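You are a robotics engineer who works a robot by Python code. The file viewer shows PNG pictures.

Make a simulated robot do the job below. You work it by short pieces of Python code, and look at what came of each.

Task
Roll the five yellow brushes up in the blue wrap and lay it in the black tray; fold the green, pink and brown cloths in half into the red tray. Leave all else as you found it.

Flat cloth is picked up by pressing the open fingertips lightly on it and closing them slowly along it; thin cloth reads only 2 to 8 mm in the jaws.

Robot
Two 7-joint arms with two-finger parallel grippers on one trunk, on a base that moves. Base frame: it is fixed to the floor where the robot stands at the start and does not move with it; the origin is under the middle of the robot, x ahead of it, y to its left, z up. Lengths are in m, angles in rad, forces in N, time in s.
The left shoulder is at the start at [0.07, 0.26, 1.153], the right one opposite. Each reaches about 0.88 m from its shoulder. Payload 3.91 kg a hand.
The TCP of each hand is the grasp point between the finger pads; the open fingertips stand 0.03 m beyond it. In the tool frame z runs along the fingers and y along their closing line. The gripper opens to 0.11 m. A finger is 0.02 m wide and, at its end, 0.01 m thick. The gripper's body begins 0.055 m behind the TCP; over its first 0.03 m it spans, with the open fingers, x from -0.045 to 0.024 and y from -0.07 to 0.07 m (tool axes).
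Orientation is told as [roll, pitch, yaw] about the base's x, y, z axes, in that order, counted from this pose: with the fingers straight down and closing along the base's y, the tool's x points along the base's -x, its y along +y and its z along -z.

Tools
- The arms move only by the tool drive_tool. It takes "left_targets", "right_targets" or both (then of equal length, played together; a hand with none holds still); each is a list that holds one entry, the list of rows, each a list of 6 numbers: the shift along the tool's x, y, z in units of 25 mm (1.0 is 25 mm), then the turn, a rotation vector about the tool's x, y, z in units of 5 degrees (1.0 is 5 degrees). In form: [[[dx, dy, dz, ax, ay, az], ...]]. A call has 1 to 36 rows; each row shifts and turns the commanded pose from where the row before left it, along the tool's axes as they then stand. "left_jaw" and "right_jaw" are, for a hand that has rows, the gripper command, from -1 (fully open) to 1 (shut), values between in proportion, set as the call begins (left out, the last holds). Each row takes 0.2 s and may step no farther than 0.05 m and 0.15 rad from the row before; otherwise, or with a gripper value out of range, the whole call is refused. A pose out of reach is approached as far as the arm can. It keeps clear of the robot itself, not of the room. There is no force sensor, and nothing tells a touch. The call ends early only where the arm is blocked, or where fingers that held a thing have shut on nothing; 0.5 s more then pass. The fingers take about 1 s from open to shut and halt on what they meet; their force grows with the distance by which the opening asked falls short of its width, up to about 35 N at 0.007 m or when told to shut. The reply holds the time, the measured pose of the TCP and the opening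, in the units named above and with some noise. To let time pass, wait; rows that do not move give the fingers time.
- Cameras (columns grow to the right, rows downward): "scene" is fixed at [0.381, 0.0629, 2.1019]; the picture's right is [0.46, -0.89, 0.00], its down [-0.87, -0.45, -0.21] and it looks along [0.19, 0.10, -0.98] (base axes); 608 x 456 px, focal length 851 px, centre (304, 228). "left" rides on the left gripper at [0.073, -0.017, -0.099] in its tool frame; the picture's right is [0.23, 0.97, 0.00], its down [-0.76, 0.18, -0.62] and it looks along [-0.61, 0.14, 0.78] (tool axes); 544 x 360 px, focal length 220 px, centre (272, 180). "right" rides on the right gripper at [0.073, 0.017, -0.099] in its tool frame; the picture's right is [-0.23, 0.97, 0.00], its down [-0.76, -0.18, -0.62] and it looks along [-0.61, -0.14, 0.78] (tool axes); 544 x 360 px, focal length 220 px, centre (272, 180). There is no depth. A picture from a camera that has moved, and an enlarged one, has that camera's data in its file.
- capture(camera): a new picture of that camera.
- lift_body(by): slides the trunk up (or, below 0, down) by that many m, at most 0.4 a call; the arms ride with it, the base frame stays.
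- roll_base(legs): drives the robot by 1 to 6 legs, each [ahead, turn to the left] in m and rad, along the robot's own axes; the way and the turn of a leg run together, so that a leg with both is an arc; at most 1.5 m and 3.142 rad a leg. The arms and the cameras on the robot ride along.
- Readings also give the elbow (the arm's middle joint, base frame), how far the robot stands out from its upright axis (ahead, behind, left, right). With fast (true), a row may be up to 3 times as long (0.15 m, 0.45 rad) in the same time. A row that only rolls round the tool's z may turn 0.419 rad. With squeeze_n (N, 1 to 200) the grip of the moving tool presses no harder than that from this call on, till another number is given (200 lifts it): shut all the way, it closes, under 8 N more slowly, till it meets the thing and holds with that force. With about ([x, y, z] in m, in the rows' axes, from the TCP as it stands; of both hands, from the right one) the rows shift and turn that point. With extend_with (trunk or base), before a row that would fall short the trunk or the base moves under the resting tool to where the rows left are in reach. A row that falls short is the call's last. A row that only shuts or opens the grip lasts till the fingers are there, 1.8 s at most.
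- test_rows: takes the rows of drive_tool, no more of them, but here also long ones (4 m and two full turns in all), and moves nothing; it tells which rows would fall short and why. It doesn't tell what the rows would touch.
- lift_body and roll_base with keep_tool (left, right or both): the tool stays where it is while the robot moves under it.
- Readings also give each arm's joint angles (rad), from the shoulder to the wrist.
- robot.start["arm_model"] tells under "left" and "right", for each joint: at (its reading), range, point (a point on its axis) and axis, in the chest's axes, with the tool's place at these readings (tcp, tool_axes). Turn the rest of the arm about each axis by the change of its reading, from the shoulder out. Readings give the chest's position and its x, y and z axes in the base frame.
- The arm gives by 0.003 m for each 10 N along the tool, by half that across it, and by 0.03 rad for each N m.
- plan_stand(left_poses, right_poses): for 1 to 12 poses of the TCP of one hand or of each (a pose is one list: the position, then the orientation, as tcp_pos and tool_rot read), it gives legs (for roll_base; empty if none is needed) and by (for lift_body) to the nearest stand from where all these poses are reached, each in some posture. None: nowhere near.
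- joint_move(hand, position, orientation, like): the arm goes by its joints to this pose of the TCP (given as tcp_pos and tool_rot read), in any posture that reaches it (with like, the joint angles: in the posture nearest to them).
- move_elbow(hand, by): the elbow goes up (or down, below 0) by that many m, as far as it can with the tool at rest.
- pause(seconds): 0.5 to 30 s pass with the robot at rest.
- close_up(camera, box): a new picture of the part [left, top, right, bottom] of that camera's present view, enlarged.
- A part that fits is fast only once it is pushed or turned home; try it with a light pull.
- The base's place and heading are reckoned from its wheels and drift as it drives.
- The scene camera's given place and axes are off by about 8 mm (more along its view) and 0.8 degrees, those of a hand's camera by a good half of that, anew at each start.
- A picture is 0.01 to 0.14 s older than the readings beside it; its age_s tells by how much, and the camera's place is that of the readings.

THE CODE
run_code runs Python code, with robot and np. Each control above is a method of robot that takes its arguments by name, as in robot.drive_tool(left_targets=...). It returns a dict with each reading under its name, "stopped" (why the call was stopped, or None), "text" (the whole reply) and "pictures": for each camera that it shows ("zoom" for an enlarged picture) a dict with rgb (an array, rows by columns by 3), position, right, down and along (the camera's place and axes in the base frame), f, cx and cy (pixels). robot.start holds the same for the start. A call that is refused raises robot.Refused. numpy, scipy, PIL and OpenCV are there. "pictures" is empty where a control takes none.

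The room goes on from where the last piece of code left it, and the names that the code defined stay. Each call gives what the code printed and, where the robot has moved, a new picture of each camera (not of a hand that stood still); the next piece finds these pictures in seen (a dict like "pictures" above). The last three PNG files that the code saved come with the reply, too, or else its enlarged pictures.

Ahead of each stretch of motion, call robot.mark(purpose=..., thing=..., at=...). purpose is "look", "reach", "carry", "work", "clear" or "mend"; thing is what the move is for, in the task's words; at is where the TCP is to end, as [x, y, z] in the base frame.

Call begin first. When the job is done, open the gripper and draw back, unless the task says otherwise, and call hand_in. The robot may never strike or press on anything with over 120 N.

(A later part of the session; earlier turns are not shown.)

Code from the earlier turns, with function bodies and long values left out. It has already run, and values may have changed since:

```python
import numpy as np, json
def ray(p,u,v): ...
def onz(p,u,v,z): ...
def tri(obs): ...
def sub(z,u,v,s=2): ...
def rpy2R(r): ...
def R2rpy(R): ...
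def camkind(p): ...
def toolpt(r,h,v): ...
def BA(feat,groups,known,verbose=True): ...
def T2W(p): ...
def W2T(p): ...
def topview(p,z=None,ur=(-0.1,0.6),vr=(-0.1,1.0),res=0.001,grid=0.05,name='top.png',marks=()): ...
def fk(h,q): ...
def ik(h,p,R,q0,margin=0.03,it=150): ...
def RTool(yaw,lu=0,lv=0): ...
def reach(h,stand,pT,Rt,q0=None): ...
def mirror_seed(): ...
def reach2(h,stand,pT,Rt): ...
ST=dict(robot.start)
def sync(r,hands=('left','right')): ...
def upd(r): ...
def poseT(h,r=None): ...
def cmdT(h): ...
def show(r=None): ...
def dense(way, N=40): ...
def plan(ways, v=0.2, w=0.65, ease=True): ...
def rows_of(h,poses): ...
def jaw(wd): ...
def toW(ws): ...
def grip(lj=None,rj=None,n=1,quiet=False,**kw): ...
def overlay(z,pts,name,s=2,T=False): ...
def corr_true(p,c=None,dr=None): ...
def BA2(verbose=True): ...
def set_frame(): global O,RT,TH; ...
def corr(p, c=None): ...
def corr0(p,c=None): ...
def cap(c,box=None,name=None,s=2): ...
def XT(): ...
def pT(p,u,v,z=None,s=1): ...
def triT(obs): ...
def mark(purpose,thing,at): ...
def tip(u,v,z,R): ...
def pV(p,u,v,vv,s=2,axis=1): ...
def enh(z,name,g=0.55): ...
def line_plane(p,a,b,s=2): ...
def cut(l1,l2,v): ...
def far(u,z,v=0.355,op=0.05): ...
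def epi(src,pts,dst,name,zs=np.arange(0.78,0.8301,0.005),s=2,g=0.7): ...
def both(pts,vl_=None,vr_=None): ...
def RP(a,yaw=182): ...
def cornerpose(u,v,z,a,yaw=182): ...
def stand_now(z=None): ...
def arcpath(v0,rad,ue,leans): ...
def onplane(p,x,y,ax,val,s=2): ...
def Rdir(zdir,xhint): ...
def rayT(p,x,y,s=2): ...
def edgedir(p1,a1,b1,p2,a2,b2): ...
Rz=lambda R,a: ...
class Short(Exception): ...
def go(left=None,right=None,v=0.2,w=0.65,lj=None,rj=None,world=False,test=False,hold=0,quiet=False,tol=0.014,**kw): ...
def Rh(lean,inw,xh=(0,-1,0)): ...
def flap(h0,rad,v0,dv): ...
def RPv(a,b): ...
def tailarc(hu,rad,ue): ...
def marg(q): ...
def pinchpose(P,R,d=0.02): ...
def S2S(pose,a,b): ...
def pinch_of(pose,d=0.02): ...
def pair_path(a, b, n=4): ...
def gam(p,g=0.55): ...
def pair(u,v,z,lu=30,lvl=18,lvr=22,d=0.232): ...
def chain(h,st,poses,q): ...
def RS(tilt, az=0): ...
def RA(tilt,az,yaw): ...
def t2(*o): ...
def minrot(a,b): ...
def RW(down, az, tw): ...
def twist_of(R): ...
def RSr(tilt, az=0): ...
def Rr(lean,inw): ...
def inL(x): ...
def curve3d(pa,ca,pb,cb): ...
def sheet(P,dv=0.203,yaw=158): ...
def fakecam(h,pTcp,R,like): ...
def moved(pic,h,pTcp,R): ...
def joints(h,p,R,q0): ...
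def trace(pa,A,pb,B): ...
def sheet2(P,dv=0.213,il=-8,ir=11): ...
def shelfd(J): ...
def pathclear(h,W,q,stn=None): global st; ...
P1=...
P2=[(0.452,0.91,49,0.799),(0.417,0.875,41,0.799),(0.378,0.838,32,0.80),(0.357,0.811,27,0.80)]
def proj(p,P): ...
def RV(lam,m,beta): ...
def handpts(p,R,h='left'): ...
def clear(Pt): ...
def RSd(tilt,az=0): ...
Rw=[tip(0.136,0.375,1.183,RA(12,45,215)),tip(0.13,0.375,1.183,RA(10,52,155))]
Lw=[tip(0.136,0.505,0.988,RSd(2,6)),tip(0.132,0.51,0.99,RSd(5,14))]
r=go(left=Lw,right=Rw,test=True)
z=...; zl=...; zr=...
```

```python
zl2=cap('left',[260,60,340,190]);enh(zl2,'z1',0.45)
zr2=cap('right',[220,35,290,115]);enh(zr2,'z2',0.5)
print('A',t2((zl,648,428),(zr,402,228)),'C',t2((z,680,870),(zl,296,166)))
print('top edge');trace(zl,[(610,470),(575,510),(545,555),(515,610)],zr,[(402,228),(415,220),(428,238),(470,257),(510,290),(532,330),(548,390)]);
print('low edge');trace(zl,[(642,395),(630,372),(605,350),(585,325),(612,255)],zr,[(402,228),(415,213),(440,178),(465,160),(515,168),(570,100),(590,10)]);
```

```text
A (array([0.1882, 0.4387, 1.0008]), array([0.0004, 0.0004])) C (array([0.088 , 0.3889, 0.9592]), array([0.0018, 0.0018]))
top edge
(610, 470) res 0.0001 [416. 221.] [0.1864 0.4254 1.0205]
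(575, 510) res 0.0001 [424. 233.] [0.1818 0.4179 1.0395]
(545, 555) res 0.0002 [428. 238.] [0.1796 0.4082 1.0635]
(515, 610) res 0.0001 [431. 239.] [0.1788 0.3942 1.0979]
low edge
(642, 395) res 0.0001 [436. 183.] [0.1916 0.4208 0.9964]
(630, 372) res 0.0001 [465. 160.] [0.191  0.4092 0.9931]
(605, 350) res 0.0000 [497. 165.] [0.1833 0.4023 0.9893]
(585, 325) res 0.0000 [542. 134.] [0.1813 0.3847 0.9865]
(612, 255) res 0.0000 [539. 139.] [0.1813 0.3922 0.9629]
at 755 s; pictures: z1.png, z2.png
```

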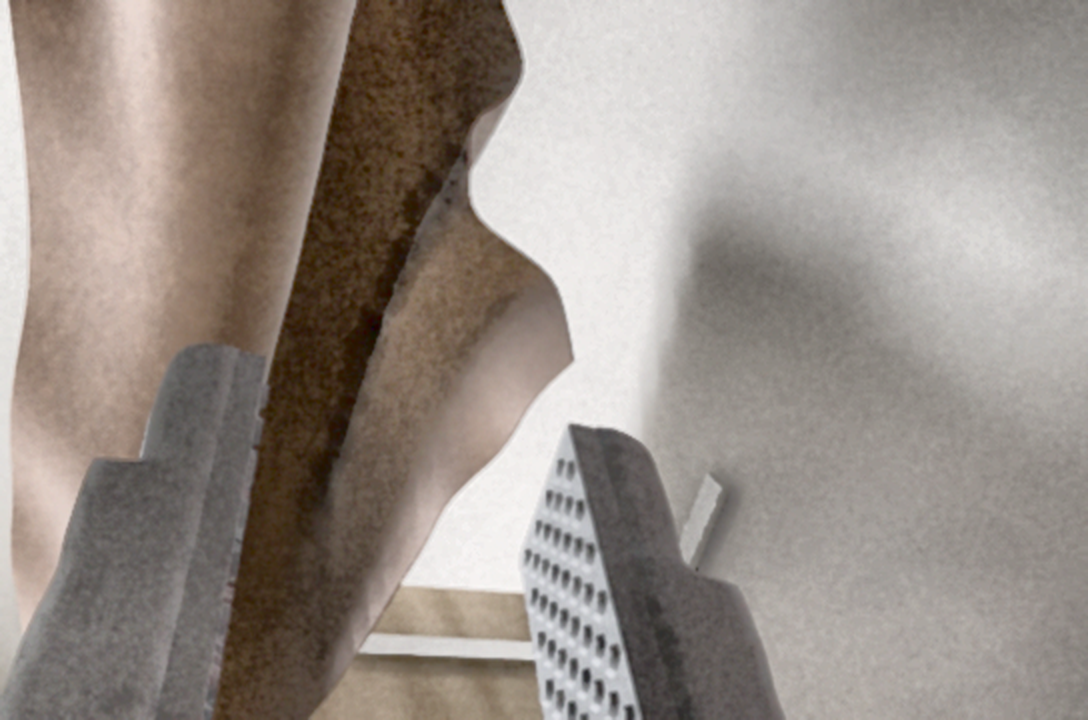

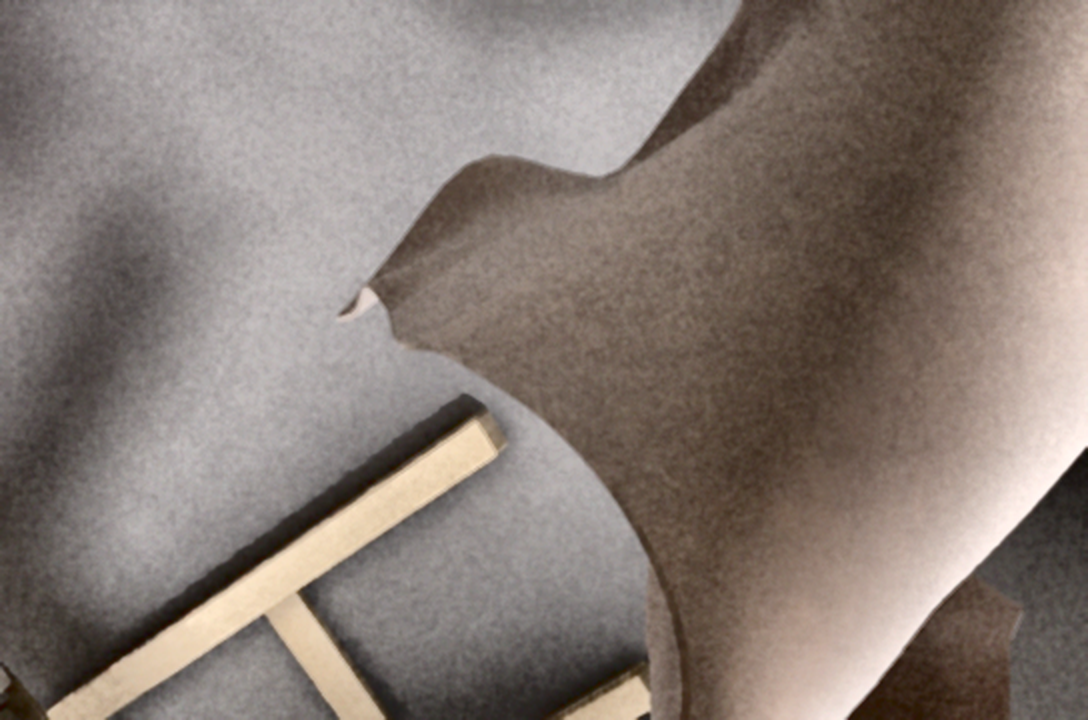

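```python
Cc=np.array([0.1882,0.4387,1.0008]);Rg=RSd(12,3)
tp=Cc+0.024*Rg[:,2]-0.009*Rg[:,0]+[0.0,0,-0.001];print(tp)
Lw=[tip(*(tp-0.055*Rg[:,2]+[-0.002,0,0]),RSd(11,5)),tip(*tp,Rg)]
r=go(left=Lw,test=True)
if 'every row' in r['text']:
    mark('reach','brown cloth corner',Lw[-1][0])
    go(left=Lw,v=[0.12,0.07])
    zl=cap('left',[190,60,370,230]);enh(zl,'z1',0.45)
    zr=cap('right',[190,25,310,135]);enh(zr,'z2',0.5)
```

```text
[0.1895 0.4134 1.0036]
5 rows: every row is in reach
t 757.3 stopped None chest z 1.2651
  left T [0.1878 0.4421 1.0105] rpy [ -0.1 -77.9 -86.8] w 0.0338 err mm [-0.1 -0.6  0.6] 0.1 deg q [ 1.09  0.15 -1.52  1.54 -0.25  0.1   1.06]
  right T [0.1275 0.3702 1.2149] rpy [ -9.9   2.  154.5] w 0.0018 err mm [ 0.7 -0.7  2.4] 0.4 deg q [ 2.53  0.78 -2.07  2.27 -1.14  0.53  0.44]
at 757 s; pictures: scene, left, z1.png, z2.png
```

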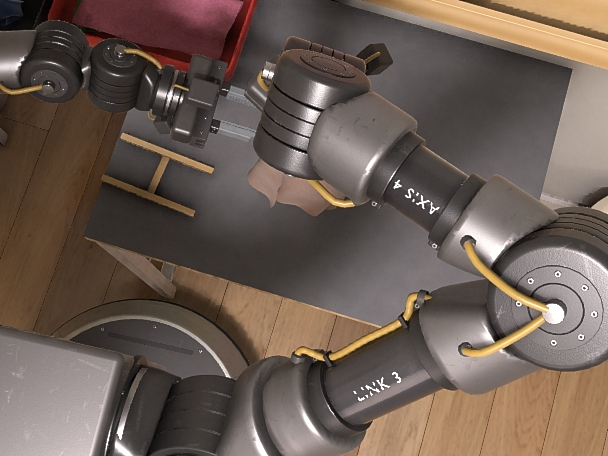

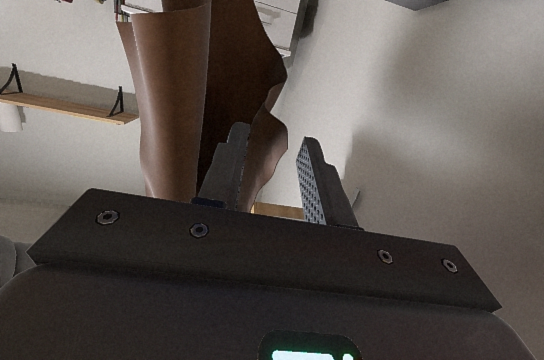

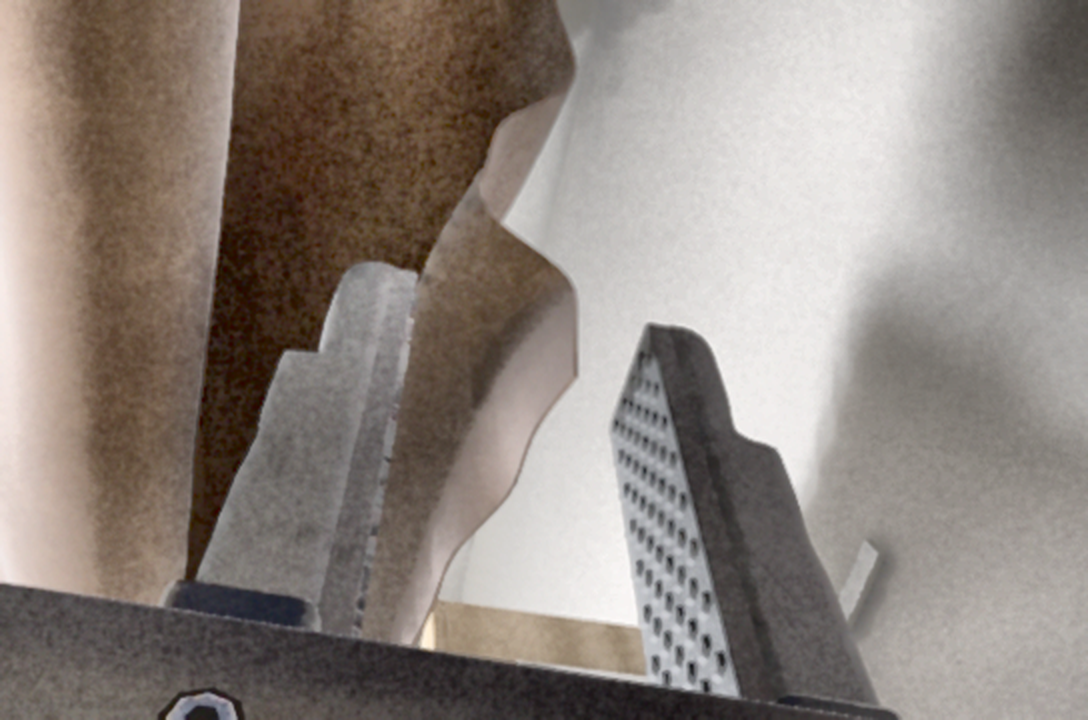

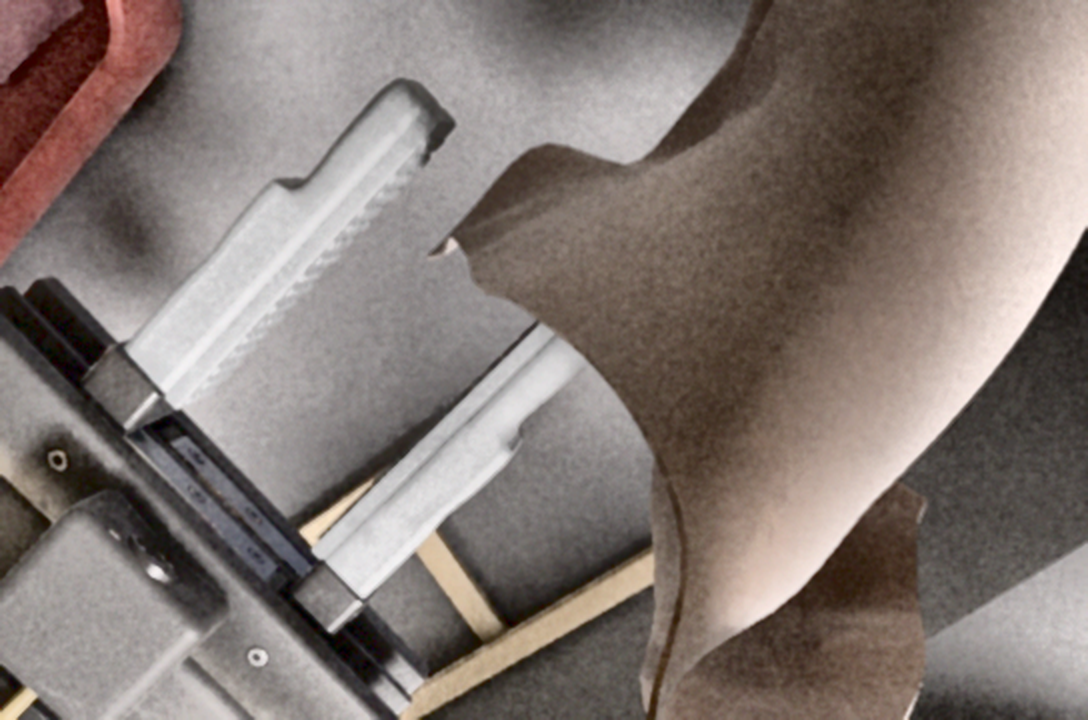

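```python
c,res=t2((zl,577,377),(zr,429,256));p,R=poseT('left');dL=R.T@(c-p);print(c,res,'in tool',dL)
if abs(dL[1])<0.009 and dL[2]<0.013 and 0.002<dL[0]<0.018:
    grip(lj=0,n=5,squeeze_n=15)
    zl=cap('left',[190,60,370,230]);enh(zl,'z1',0.45)
dR=np.array([-0.012,0,0.007]);dL=dL*[1,0,1]
Rs=[tip(0.14,0.42,1.18,RA(11,48,190)),tip(0.155,0.47,1.165,RA(14,40,225)),tip(0.175,0.53,1.135,RA(20,32,252)),tip(0.195,0.583,1.085,Rr(24,12))]
Ls=[tip(0.185,0.508,1.02,RSd(30,2)),tip(0.185,0.614,1.045,RSd(48,4)),tip(0.187,0.72,1.07,Rr(15,-24)),tip(0.195,0.795,1.085,Rr(24,-13))]
for a,b in zip([poseT('left')]+Ls,[poseT('right')]+Rs): print('corner distance %.3f'%np.linalg.norm(a[0]+a[1]@dL-b[0]-b[1]@dR))
def sheet3(P,dv=0.213,il=-12,ir=12):
    return [tip(u,v,z,Rr(l,il)) for u,z,l,v in P],[tip(u,v-dv,z,Rr(l,ir)) for u,z,l,v in P]
La,Ra=sheet3(P1+P2)
for h,W in(('left',Ls+La),('right',Rs+Ra)):
    q=np.array(ST[h+'_joint angles'])
    for p,R in W:
        q,e,J=joints(h,p,R,q);print(h,'e %.4f m %.2f'%(e,marg(q)),'shelf %.3f'%shelfd(J),'clear',np.round(clear(handpts(p,R,h)),3),'elbow',np.round(J[3],2))
r=go(left=Ls+La,right=Rs+Ra,test=True)
```

```text
[0.194  0.4356 1.0005] [0.0007 0.0007] in tool [0.0084 0.0058 0.0087]
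t 760.2 stopped None chest z 1.2651
  left T [0.1885 0.4422 1.0109] rpy [ -0.4 -77.9 -86.6] w 0.0018 err mm [ 0.5 -0.5  1. ] 0.1 deg q [ 1.09  0.15 -1.52  1.53 -0.25  0.1   1.06]
  right T [0.1274 0.3703 1.2149] rpy [ -9.9   2.  154.5] w 0.0018 err mm [ 0.6 -0.6  2.4] 0.4 deg q [ 2.53  0.78 -2.07  2.27 -1.14  0.53  0.44]
corner distance 0.227
corner distance 0.220
corner distance 0.222
corner distance 0.232
corner distance 0.241
left e 0.0000 m 0.72 shelf 0.158 clear [0.244 0.206 0.246] elbow [0.1  0.99 1.18]
left e 0.0000 m 0.61 shelf 0.092 clear [0.244 0.272 0.256] elbow [0.09 1.03 1.26]
left e 0.0001 m 0.38 shelf 0.119 clear [0.26  0.339 0.31 ] elbow [0.06 1.07 1.34]
left e 0.0000 m 0.24 shelf 0.139 clear [0.27  0.363 0.333] elbow [0.04 1.09 1.37]
left e 0.0000 m 0.36 shelf 0.122 clear [0.224 0.285 0.253] elbow [0.05 1.09 1.32]
left e 0.0001 m 0.47 shelf 0.119 clear [0.207 0.244 0.212] elbow [0.05 1.09 1.28]
left e 0.0002 m 0.61 shelf 0.131 clear [0.179 0.196 0.167] elbow [0.05 1.09 1.25]
left e 0.0001 m 0.79 shelf 0.147 clear [0.136 0.155 0.136] elbow [0.06 1.08 1.23]
left e 0.0002 m 0.81 shelf 0.156 clear [0.079 0.135 0.121] elbow [0.07 1.05 1.21]
left e 0.0000 m 0.79 shelf 0.169 clear [0.058 0.115 0.101] elbow [0.08 1.03 1.2 ]
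left e 0.0000 m 0.78 shelf 0.184 clear [0.058 0.088 0.075] elbow [0.08 1.03 1.18]
left e 0.0001 m 0.79 shelf 0.192 clear [0.078 0.068 0.055] elbow [0.08 1.03 1.18]
left e 0.0001 m 0.80 shelf 0.202 clear [0.101 0.053 0.035] elbow [0.08 1.03 1.17]
left e 0.0000 m 0.78 shelf 0.213 clear [0.113 0.052 0.02 ] elbow [0.08 1.02 1.16]
right e 0.0000 m 0.25 shelf 0.126 clear [0.264 0.486 0.59 ] elbow [0.01 0.15 1.5 ]
right e 0.0000 m 0.27 shelf 0.121 clear [0.266 0.459 0.554] elbow [0.04 0.2  1.51]
right e 0.0002 m 0.29 shelf 0.120 clear [0.276 0.419 0.502] elbow [0.07 0.26 1.5 ]
right e 0.0003 m 0.33 shelf 0.139 clear [0.268 0.36  0.434] elbow [0.1  0.32 1.47]
right e 0.0000 m 0.41 shelf 0.120 clear [0.222 0.281 0.372] elbow [0.13 0.34 1.43]
right e 0.0001 m 0.37 shelf 0.103 clear [0.204 0.24  0.344] elbow [0.14 0.34 1.4 ]
right e 0.0001 m 0.33 shelf 0.087 clear [0.176 0.192 0.316] elbow [0.15 0.34 1.36]
right e 0.0001 m 0.29 shelf 0.076 clear [0.133 0.151 0.295] elbow [0.16 0.34 1.33]
right e 0.0001 m 0.25 shelf 0.072 clear [0.075 0.132 0.283] elbow [0.16 0.35 1.31]
right e 0.0000 m 0.22 shelf 0.080 clear [0.055 0.113 0.269] elbow [0.16 0.35 1.29]
right e 0.0000 m 0.21 shelf 0.091 clear [0.055 0.086 0.251] elbow [0.17 0.36 1.27]
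right e 0.0001 m 0.24 shelf 0.097 clear [0.076 0.065 0.238] elbow [0.17 0.36 1.26]
right e 0.0001 m 0.26 shelf 0.106 clear [0.099 0.05  0.224] elbow [0.16 0.36 1.24]
right e 0.0000 m 0.26 shelf 0.117 clear [0.111 0.049 0.214] elbow [0.16 0.36 1.23]
29 rows: every row is in reach
at 760 s; pictures: scene, left, z1.png
```

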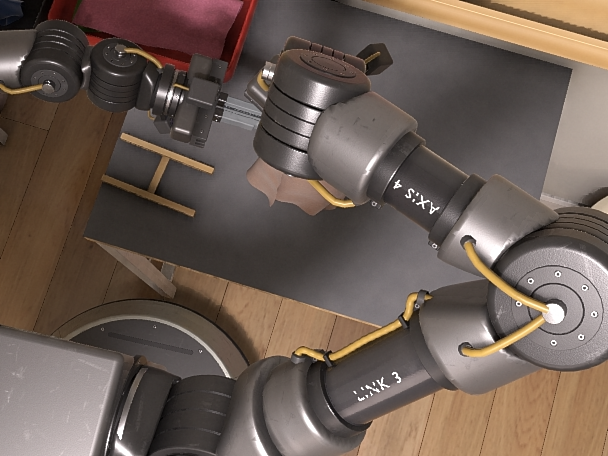

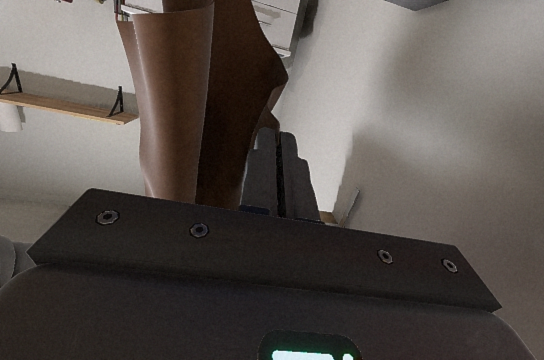

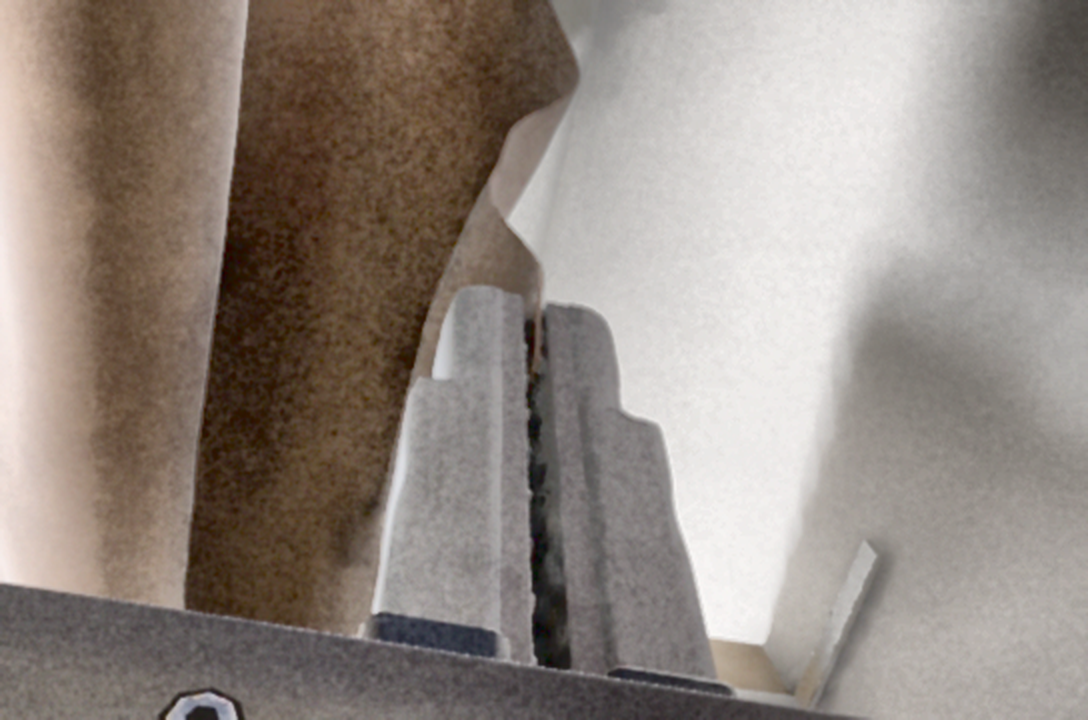

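```python
mark('carry','brown cloth',Rs[-1][0])
go(left=Ls,right=Rs,v=0.13,w=0.6)
robot.pause(seconds=1.5)
s=cap('scene');z=cap('scene',[0,0,220,165]);enh(z,'z0',0.7)
l=cap('left');enh(l,'l0',0.6);r_=cap('right');enh(r_,'r0',0.6)
```

```text
t 764.5 stopped None chest z 1.2656
  left T [0.1838 0.8013 1.1138] rpy [ 24.4 -12.  -95.3] w 0.0018 err mm [ 0.6 -0.4  2.1] 0.2 deg q [ 1.91  0.64 -1.7   2.22 -1.21 -0.13  1.48]
  right T [0.1835 0.5763 1.1142] rpy [ 24.6  11.1 -85.4] w 0.0018 err mm [ 0.4 -0.5  2.4] 0.4 deg q [ 2.2   0.21 -2.04  2.19 -0.94 -0.15 -1.17]
at 766 s; pictures: scene, right, left, z0.png, l0.png, r0.png
```

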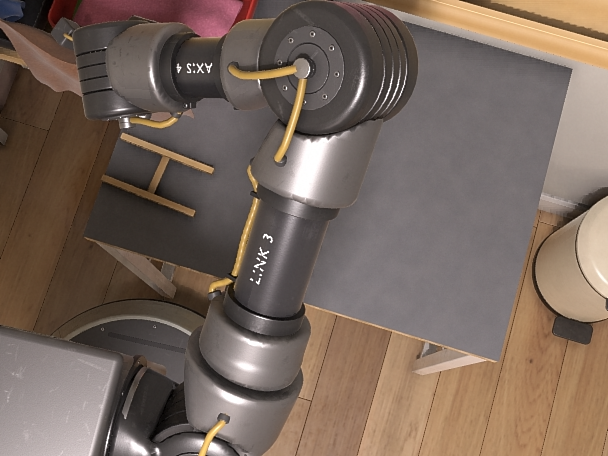

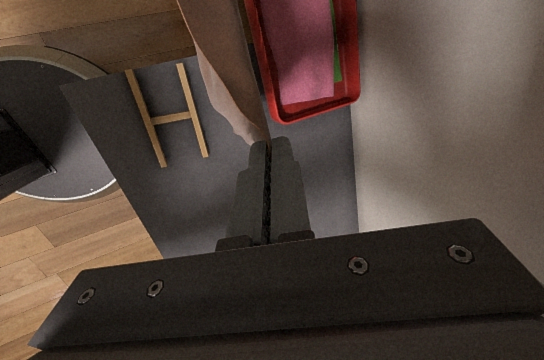

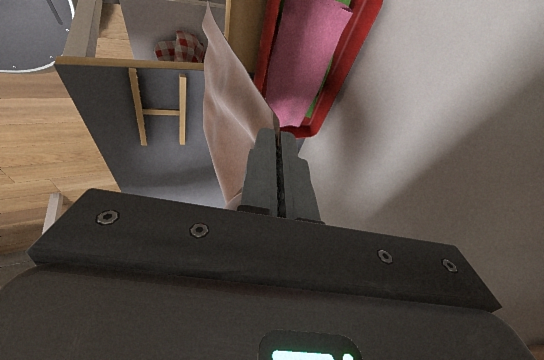

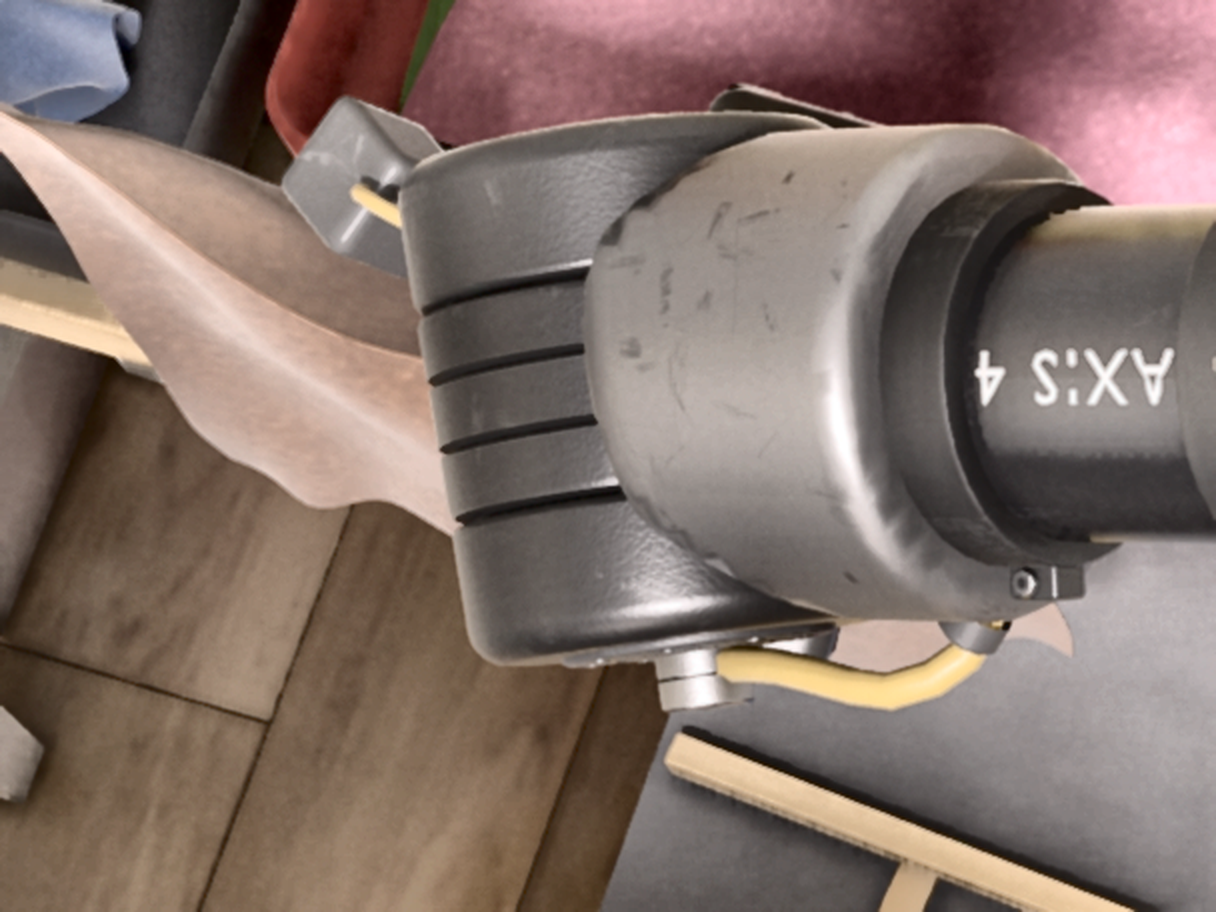

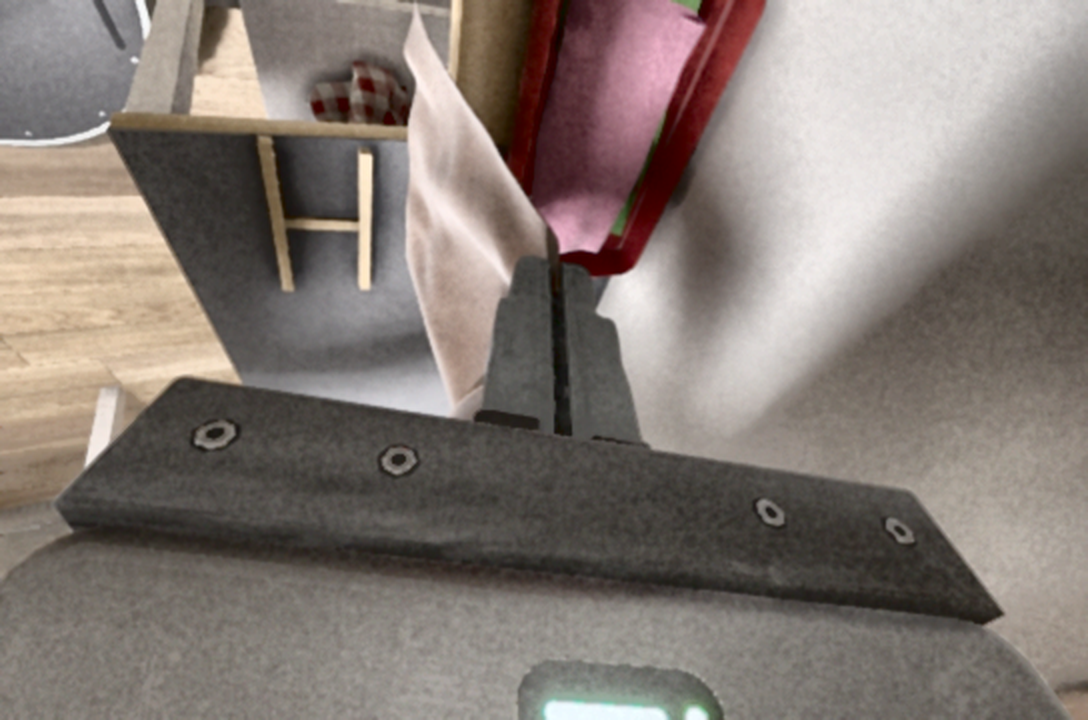

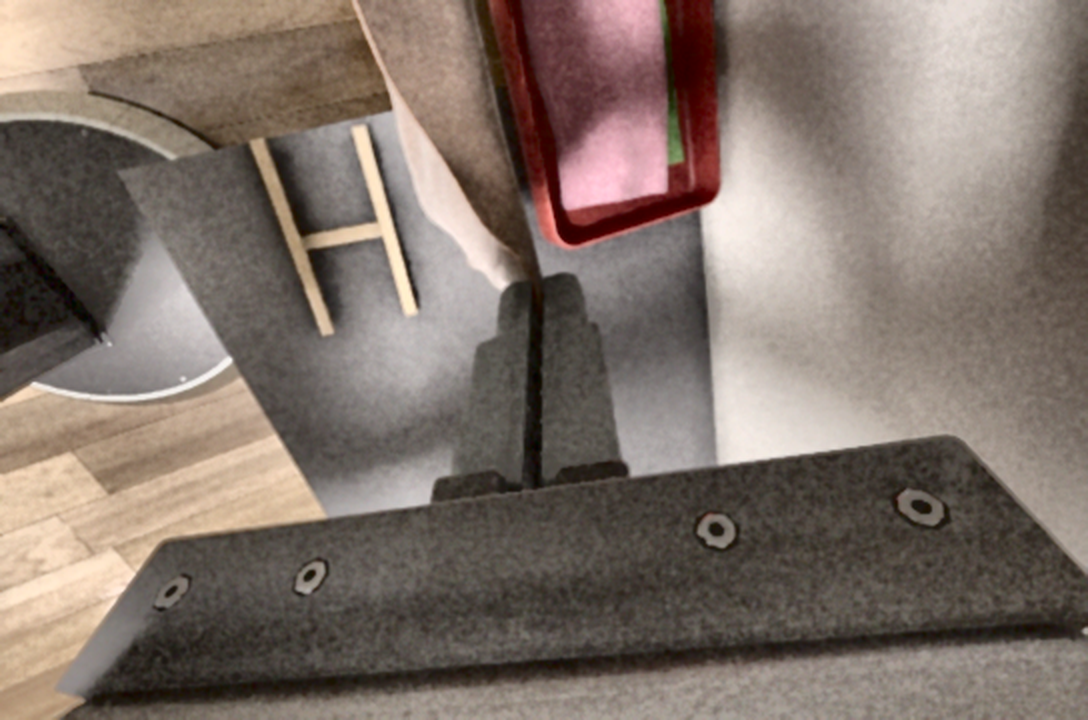

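```python
for a in [(190,422),(165,380),(240,462)]: print('BL',a,t2((z,)+a,(l,416,8)))
print('BR',t2((z,1072,655),(r_,468,268)),t2((z,1072,655),(l,412,290)))
print('top edge mid',onplane(z,400,352,2,1.10),onplane(r_,355,0,2,1.10))
```

```text
BL (190, 422) (array([0.197 , 0.8044, 0.874 ]), array([0.0039, 0.0039]))
BL (165, 380) (array([0.1977, 0.8083, 0.8906]), array([0.0078, 0.0078]))
BL (240, 462) (array([0.1995, 0.7977, 0.8484]), array([0.0016, 0.0016]))
BR (array([0.2086, 0.5535, 0.8622]), array([0.0021, 0.0021])) (array([0.2045, 0.5568, 0.8462]), array([0.0104, 0.0104]))
top edge mid [0.166  0.6685 1.1   ] [0.1678 0.6628 1.1   ]
at 766 s; pictures: none, as the robot has not moved
```

```python
P1=[(0.262,1.045,36,0.802),(0.285,1.017,39,0.802),(0.32,0.988,43,0.802),(0.37,0.971,47,0.802),(0.435,0.964,51,0.802),(0.457,0.947,52,0.802)]
La,Ra=sheet3(P1,dv=0.216,il=-12,ir=12)
La=[(p-[0,0,0.001],R) for p,R in La];Ra=[(p-[0,0,0.002],R) for p,R in Ra]
r=go(left=La,right=Ra,test=True)
if 'every row' in r['text']:
    mark('work','brown cloth',La[-1][0])
    go(left=La,right=Ra,v=0.09,w=0.5)
    s=cap('scene');z=cap('scene',[40,0,280,110]);enh(z,'z0',0.7)
    l=cap('left');enh(l,'l0',0.6);r_=cap('right');enh(r_,'r0',0.6)
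```

```text
9 rows: every row is in reach
t 770.6 stopped None chest z 1.265
  left T [0.4338 0.8087 0.9656] rpy [ 52.5  -7.4 -99.6] w 0.0018 err mm [-0.1  0.4  1.5] 0.2 deg q [ 1.43  0.46 -1.82  1.36 -0.38 -0.48  0.47]
  right T [0.4343 0.5793 0.966 ] rpy [ 52.8   7.6 -80.3] w 0.0018 err mm [ 0.4 -0.4  2.9] 0.4 deg q [ 1.63  0.18 -2.2   1.38 -0.45 -0.62 -2.07]
at 771 s; pictures: scene, right, left, z0.png, l0.png, r0.png
```

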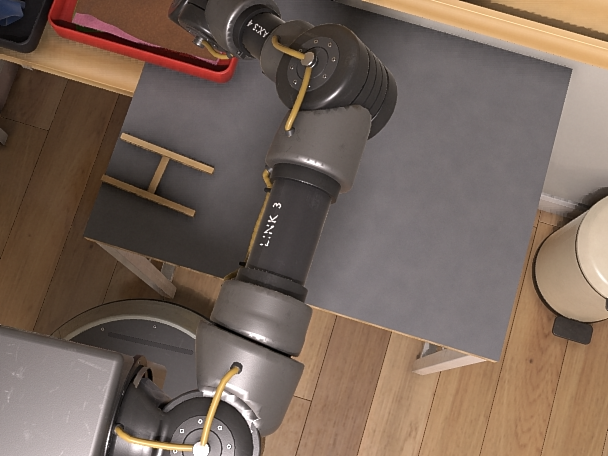

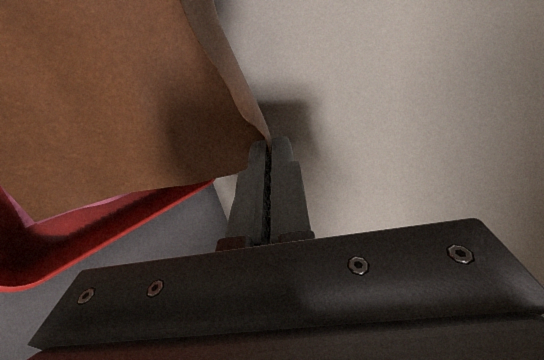

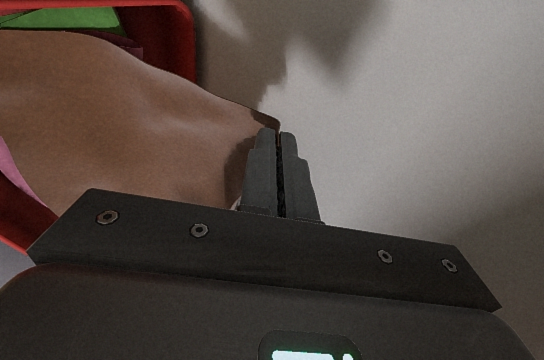

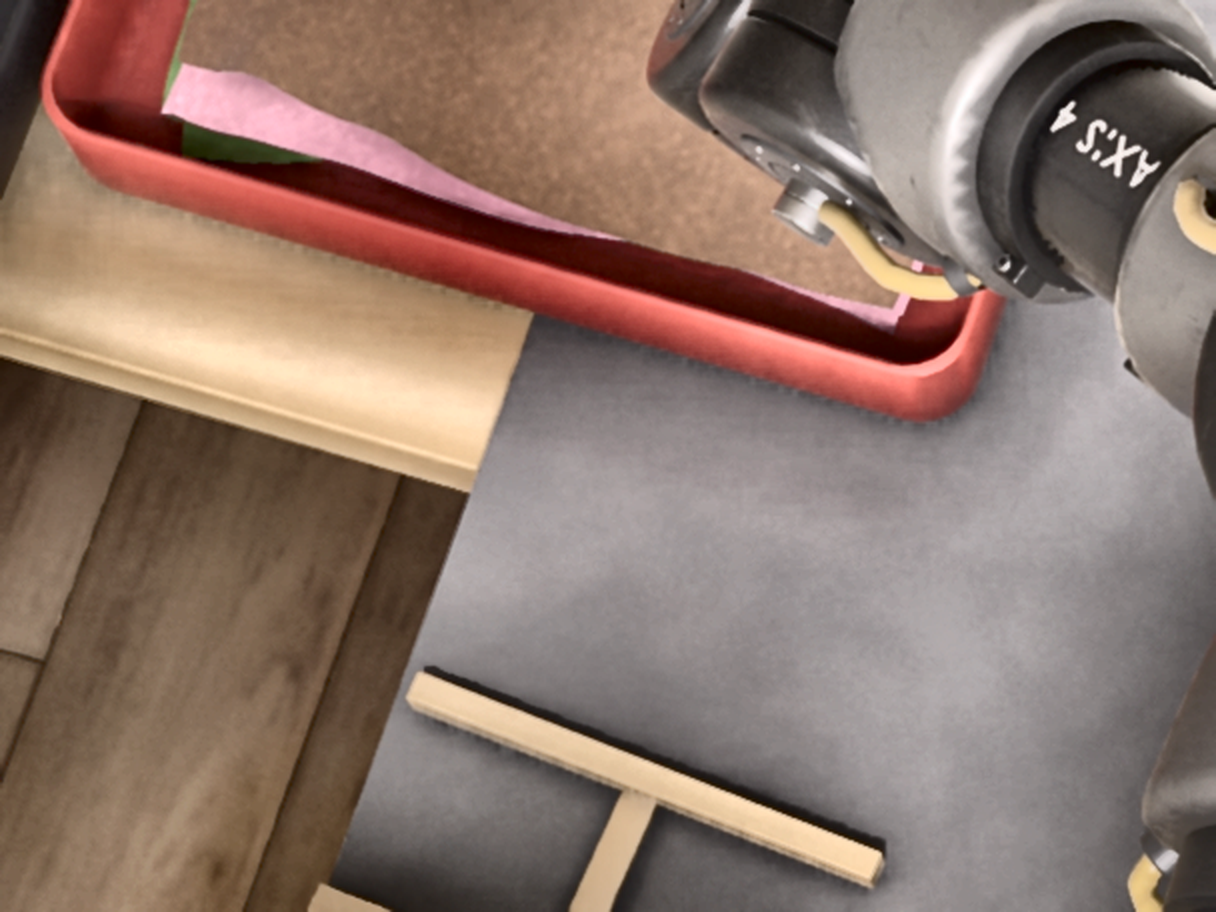

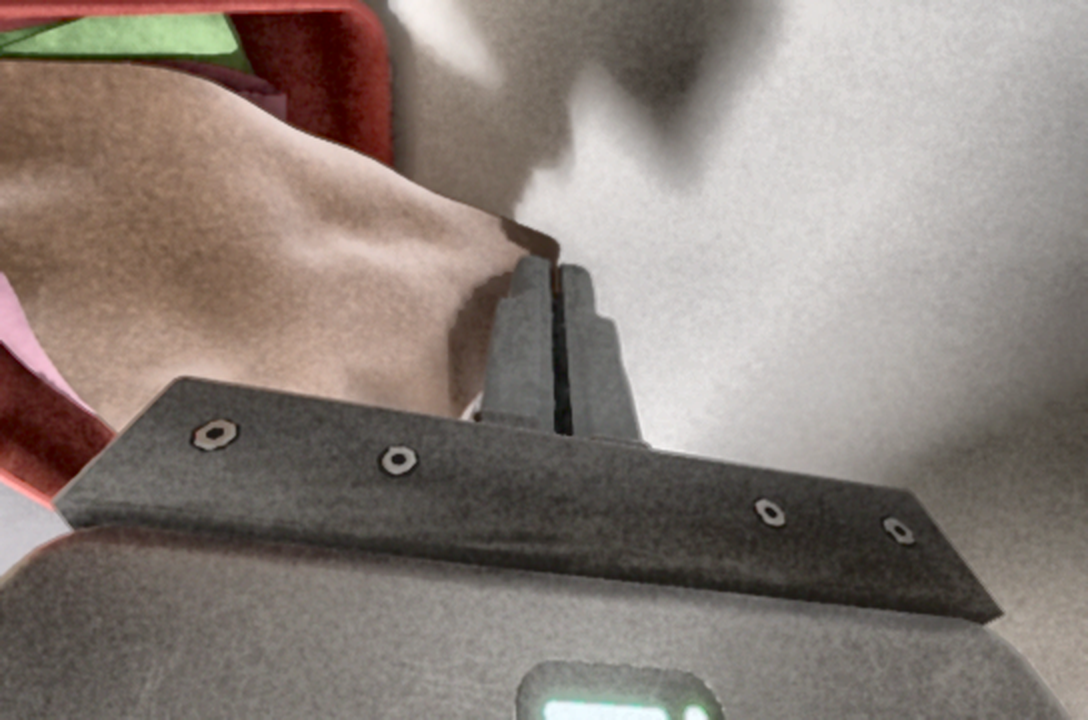

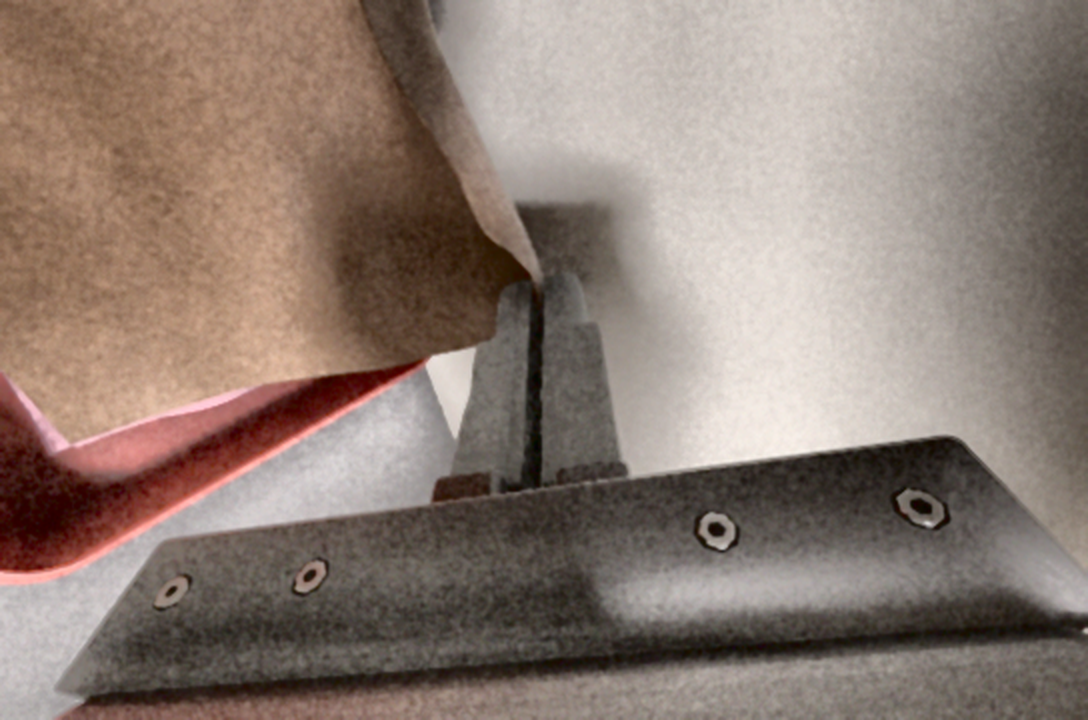

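```python
print('BR',t2((z,893,310),(r_,72,443)))
for zz in (0.795,0.80,0.805): print(zz,'BL',onplane(z,181,63,2,zz),'BR',onplane(z,893,310,2,zz),'mid',onplane(z,380,135,2,zz),onplane(z,560,218,2,zz),onplane(z,740,268,2,zz))
for h,d in(('left',dL),('right',dR)):
    p,R=poseT(h);print(h,'tip',p+0.03*R[:,2],'corner',p+R@d)
```

```text
BR (array([0.3347, 0.566 , 0.7891]), array([0.002, 0.002]))
0.795 BL [0.3483 0.8116 0.795 ] BR [0.334  0.5634 0.795 ] mid [0.3433 0.7413 0.795 ] [0.3329 0.6762 0.795 ] [0.3334 0.6151 0.795 ]
0.8 BL [0.3464 0.8095 0.8   ] BR [0.3321 0.5623 0.8   ] mid [0.3414 0.7396 0.8   ] [0.3311 0.6747 0.8   ] [0.3315 0.6138 0.8   ]
0.805 BL [0.3445 0.8075 0.805 ] BR [0.3303 0.5612 0.805 ] mid [0.3395 0.7378 0.805 ] [0.3292 0.6732 0.805 ] [0.3297 0.6125 0.805 ]
left tip [0.4569 0.8024 0.9475] corner [0.4419 0.815  0.9593]
right tip [0.4574 0.5857 0.948 ] corner [0.4417 0.5691 0.9602]
at 771 s; pictures: none, as the robot has not moved
```

```python
La=[tip(0.456,0.801,0.915,Rr(49,-12)),tip(0.426,0.80,0.881,Rr(41,-12)),tip(0.389,0.799,0.844,Rr(32,-11)),tip(0.369,0.798,0.816,Rr(27,-11))]
Ra=[tip(0.452,0.585,0.913,Rr(49,12)),tip(0.418,0.584,0.877,Rr(41,11)),tip(0.379,0.582,0.838,Rr(32,10)),tip(0.358,0.581,0.808,Rr(27,10))]
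print([np.round(clear(handpts(p,R)),3) for p,R in La])
r=go(left=La,right=Ra,test=True)
if 'every row' in r['text']:
    mark('work','brown cloth',La[-1][0])
    go(left=La,right=Ra,v=0.08,w=0.5)
    s=cap('scene');z=cap('scene',[40,0,280,110]);enh(z,'z0',0.7)
    l=cap('left');enh(l,'l0',0.5);r_=cap('right');enh(r_,'r0',0.5)
```

```text
[array([0.054, 0.093, 0.079]), array([0.069, 0.074, 0.061]), array([0.09 , 0.056, 0.042]), array([0.101, 0.046, 0.026])]
6 rows: every row is in reach
t 774.0 stopped None chest z 1.2645
  left T [0.3556 0.8037 0.8441] rpy [ 27.4  -9.8 -94.9] w 0.0018 err mm [-0.   0.   1.9] 0.1 deg q [ 1.33  0.39 -1.82  1.25 -0.7  -0.29  0.65]
  right T [0.3458 0.576  0.8371] rpy [ 27.4   9.  -85.4] w 0.0018 err mm [1.2 0.2 2.8] 0.1 deg q [ 1.46  0.15 -2.15  1.31 -0.65 -0.35 -1.96]
at 774 s; pictures: scene, right, left, z0.png, l0.png, r0.png
```

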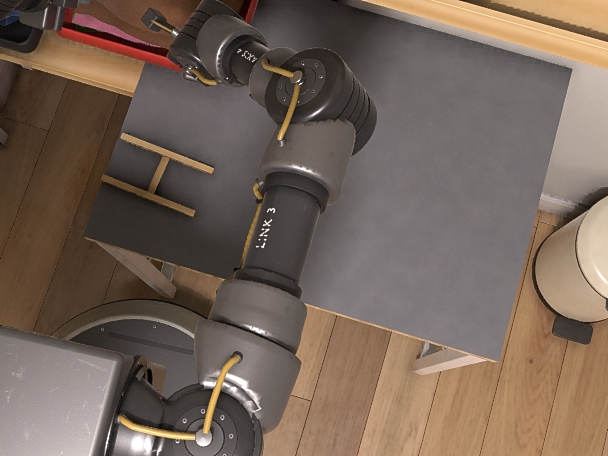

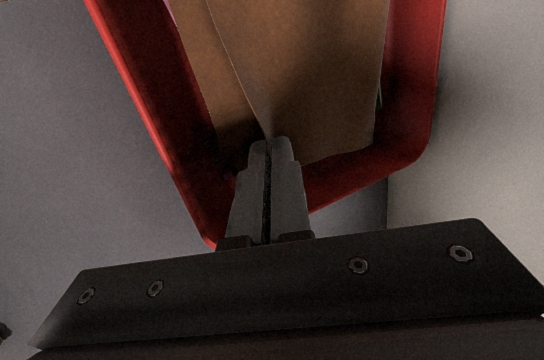

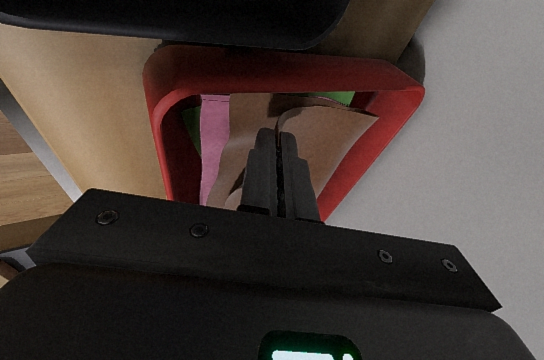

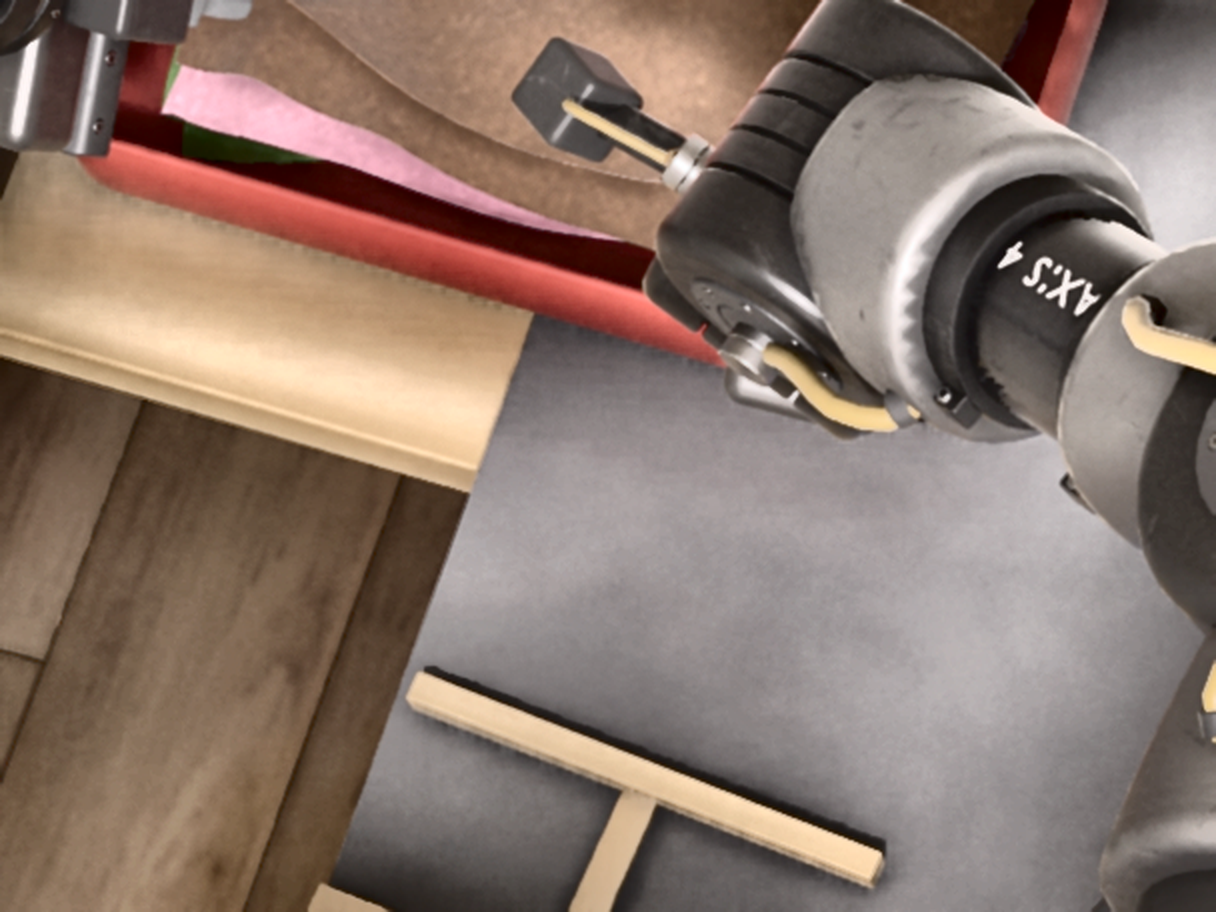

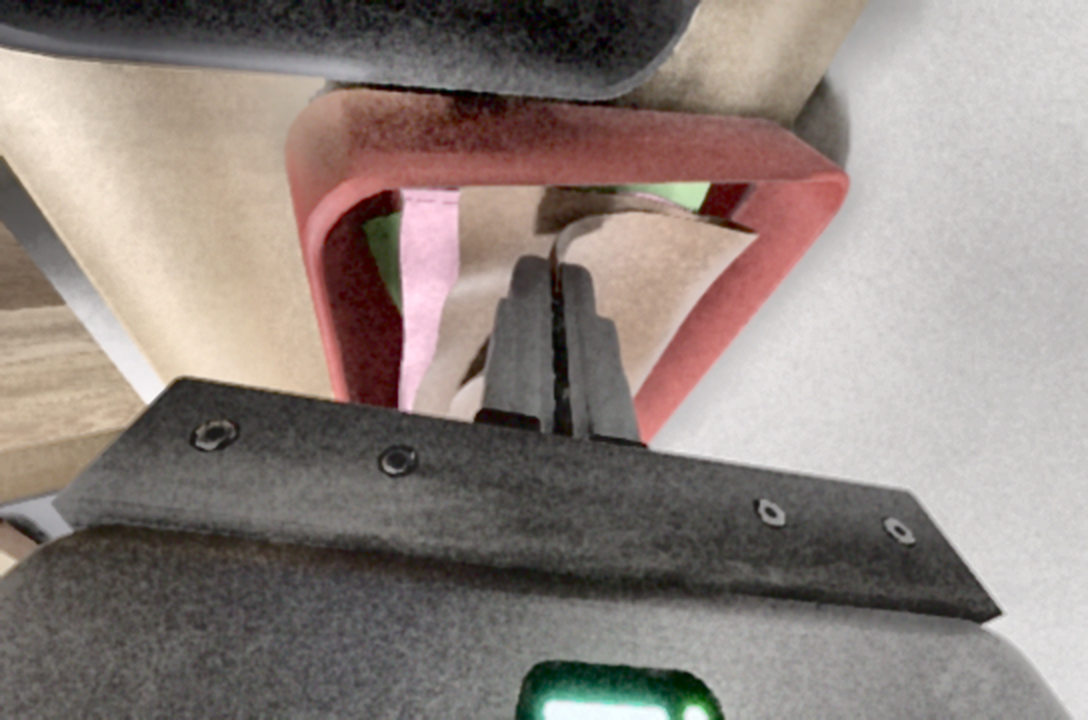

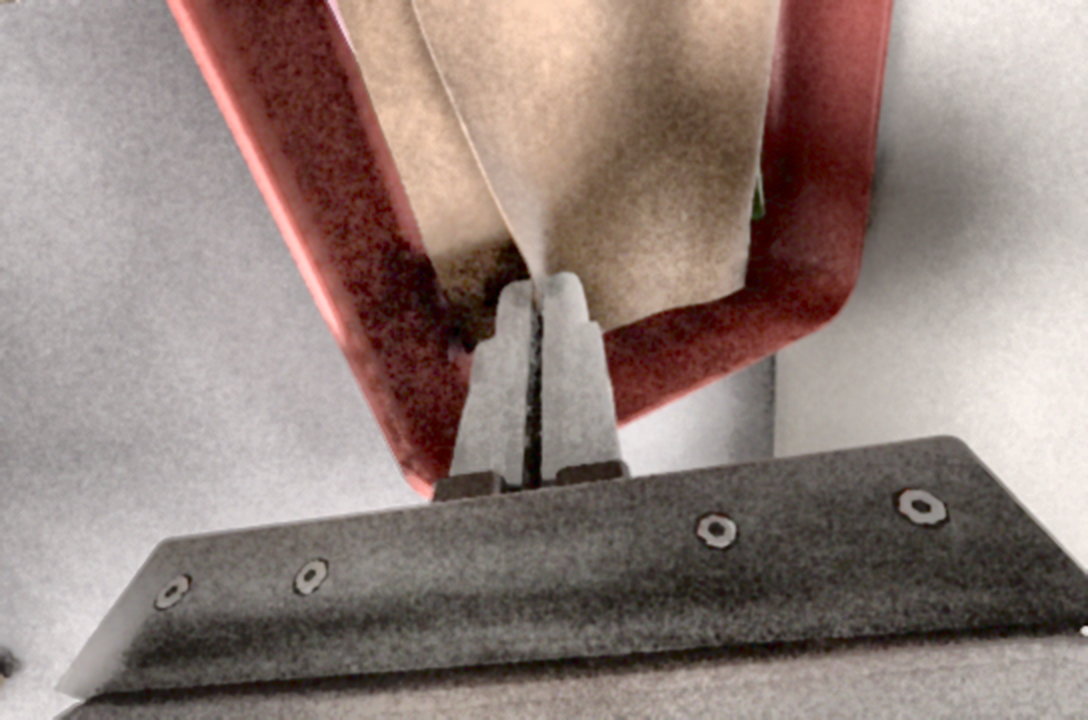

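```python
La=[tip(0.364,0.798,0.815,Rr(28,-11))];Ra=[tip(0.354,0.581,0.8065,Rr(28,10))]
mark('work','brown cloth',La[-1][0])
go(left=La,right=Ra,v=0.05,quiet=True)
pl,Rl=cmdT('left');pr,Rr_c=cmdT('right')
Lw=[(pl-0.035*Rl[:,2]+[-0.003,0,0],Rl),tip(0.30,0.80,0.96,Rr(22,-16))]
Rw=[(pr-0.035*Rr_c[:,2]+[-0.002,0,0],Rr_c),tip(0.30,0.565,0.96,Rr(22,18))]
mark('clear','brown cloth',Rw[-1][0])
grip(lj=0.02,rj=0.02,n=3,squeeze_n=200,quiet=True)
go(left=Lw,right=Rw,v=[0.06,0.15])
s=cap('scene');z=cap('scene',[40,0,280,110]);enh(z,'z0',0.7)
l=cap('left');enh(l,'l0',0.5);r_=cap('right');enh(r_,'r0',0.5)
```

```text
t 778.4 stopped None chest z 1.2644
  left T [0.2894 0.8084 0.9881] rpy [ 22.9 -14.7 -96.1] w 0.0198 err mm [0.2 0.1 1.4] 0.2 deg q [ 1.56  0.58 -1.69  1.71 -1.01 -0.2   0.95]
  right T [0.2904 0.5552 0.9893] rpy [ 23.   16.5 -83.1] w 0.0198 err mm [ 1.1 -0.5  2.8] 0.1 deg q [ 1.74  0.39 -1.99  1.79 -0.82 -0.25 -1.78]
at 778 s; pictures: scene, right, left, z0.png, l0.png, r0.png
```

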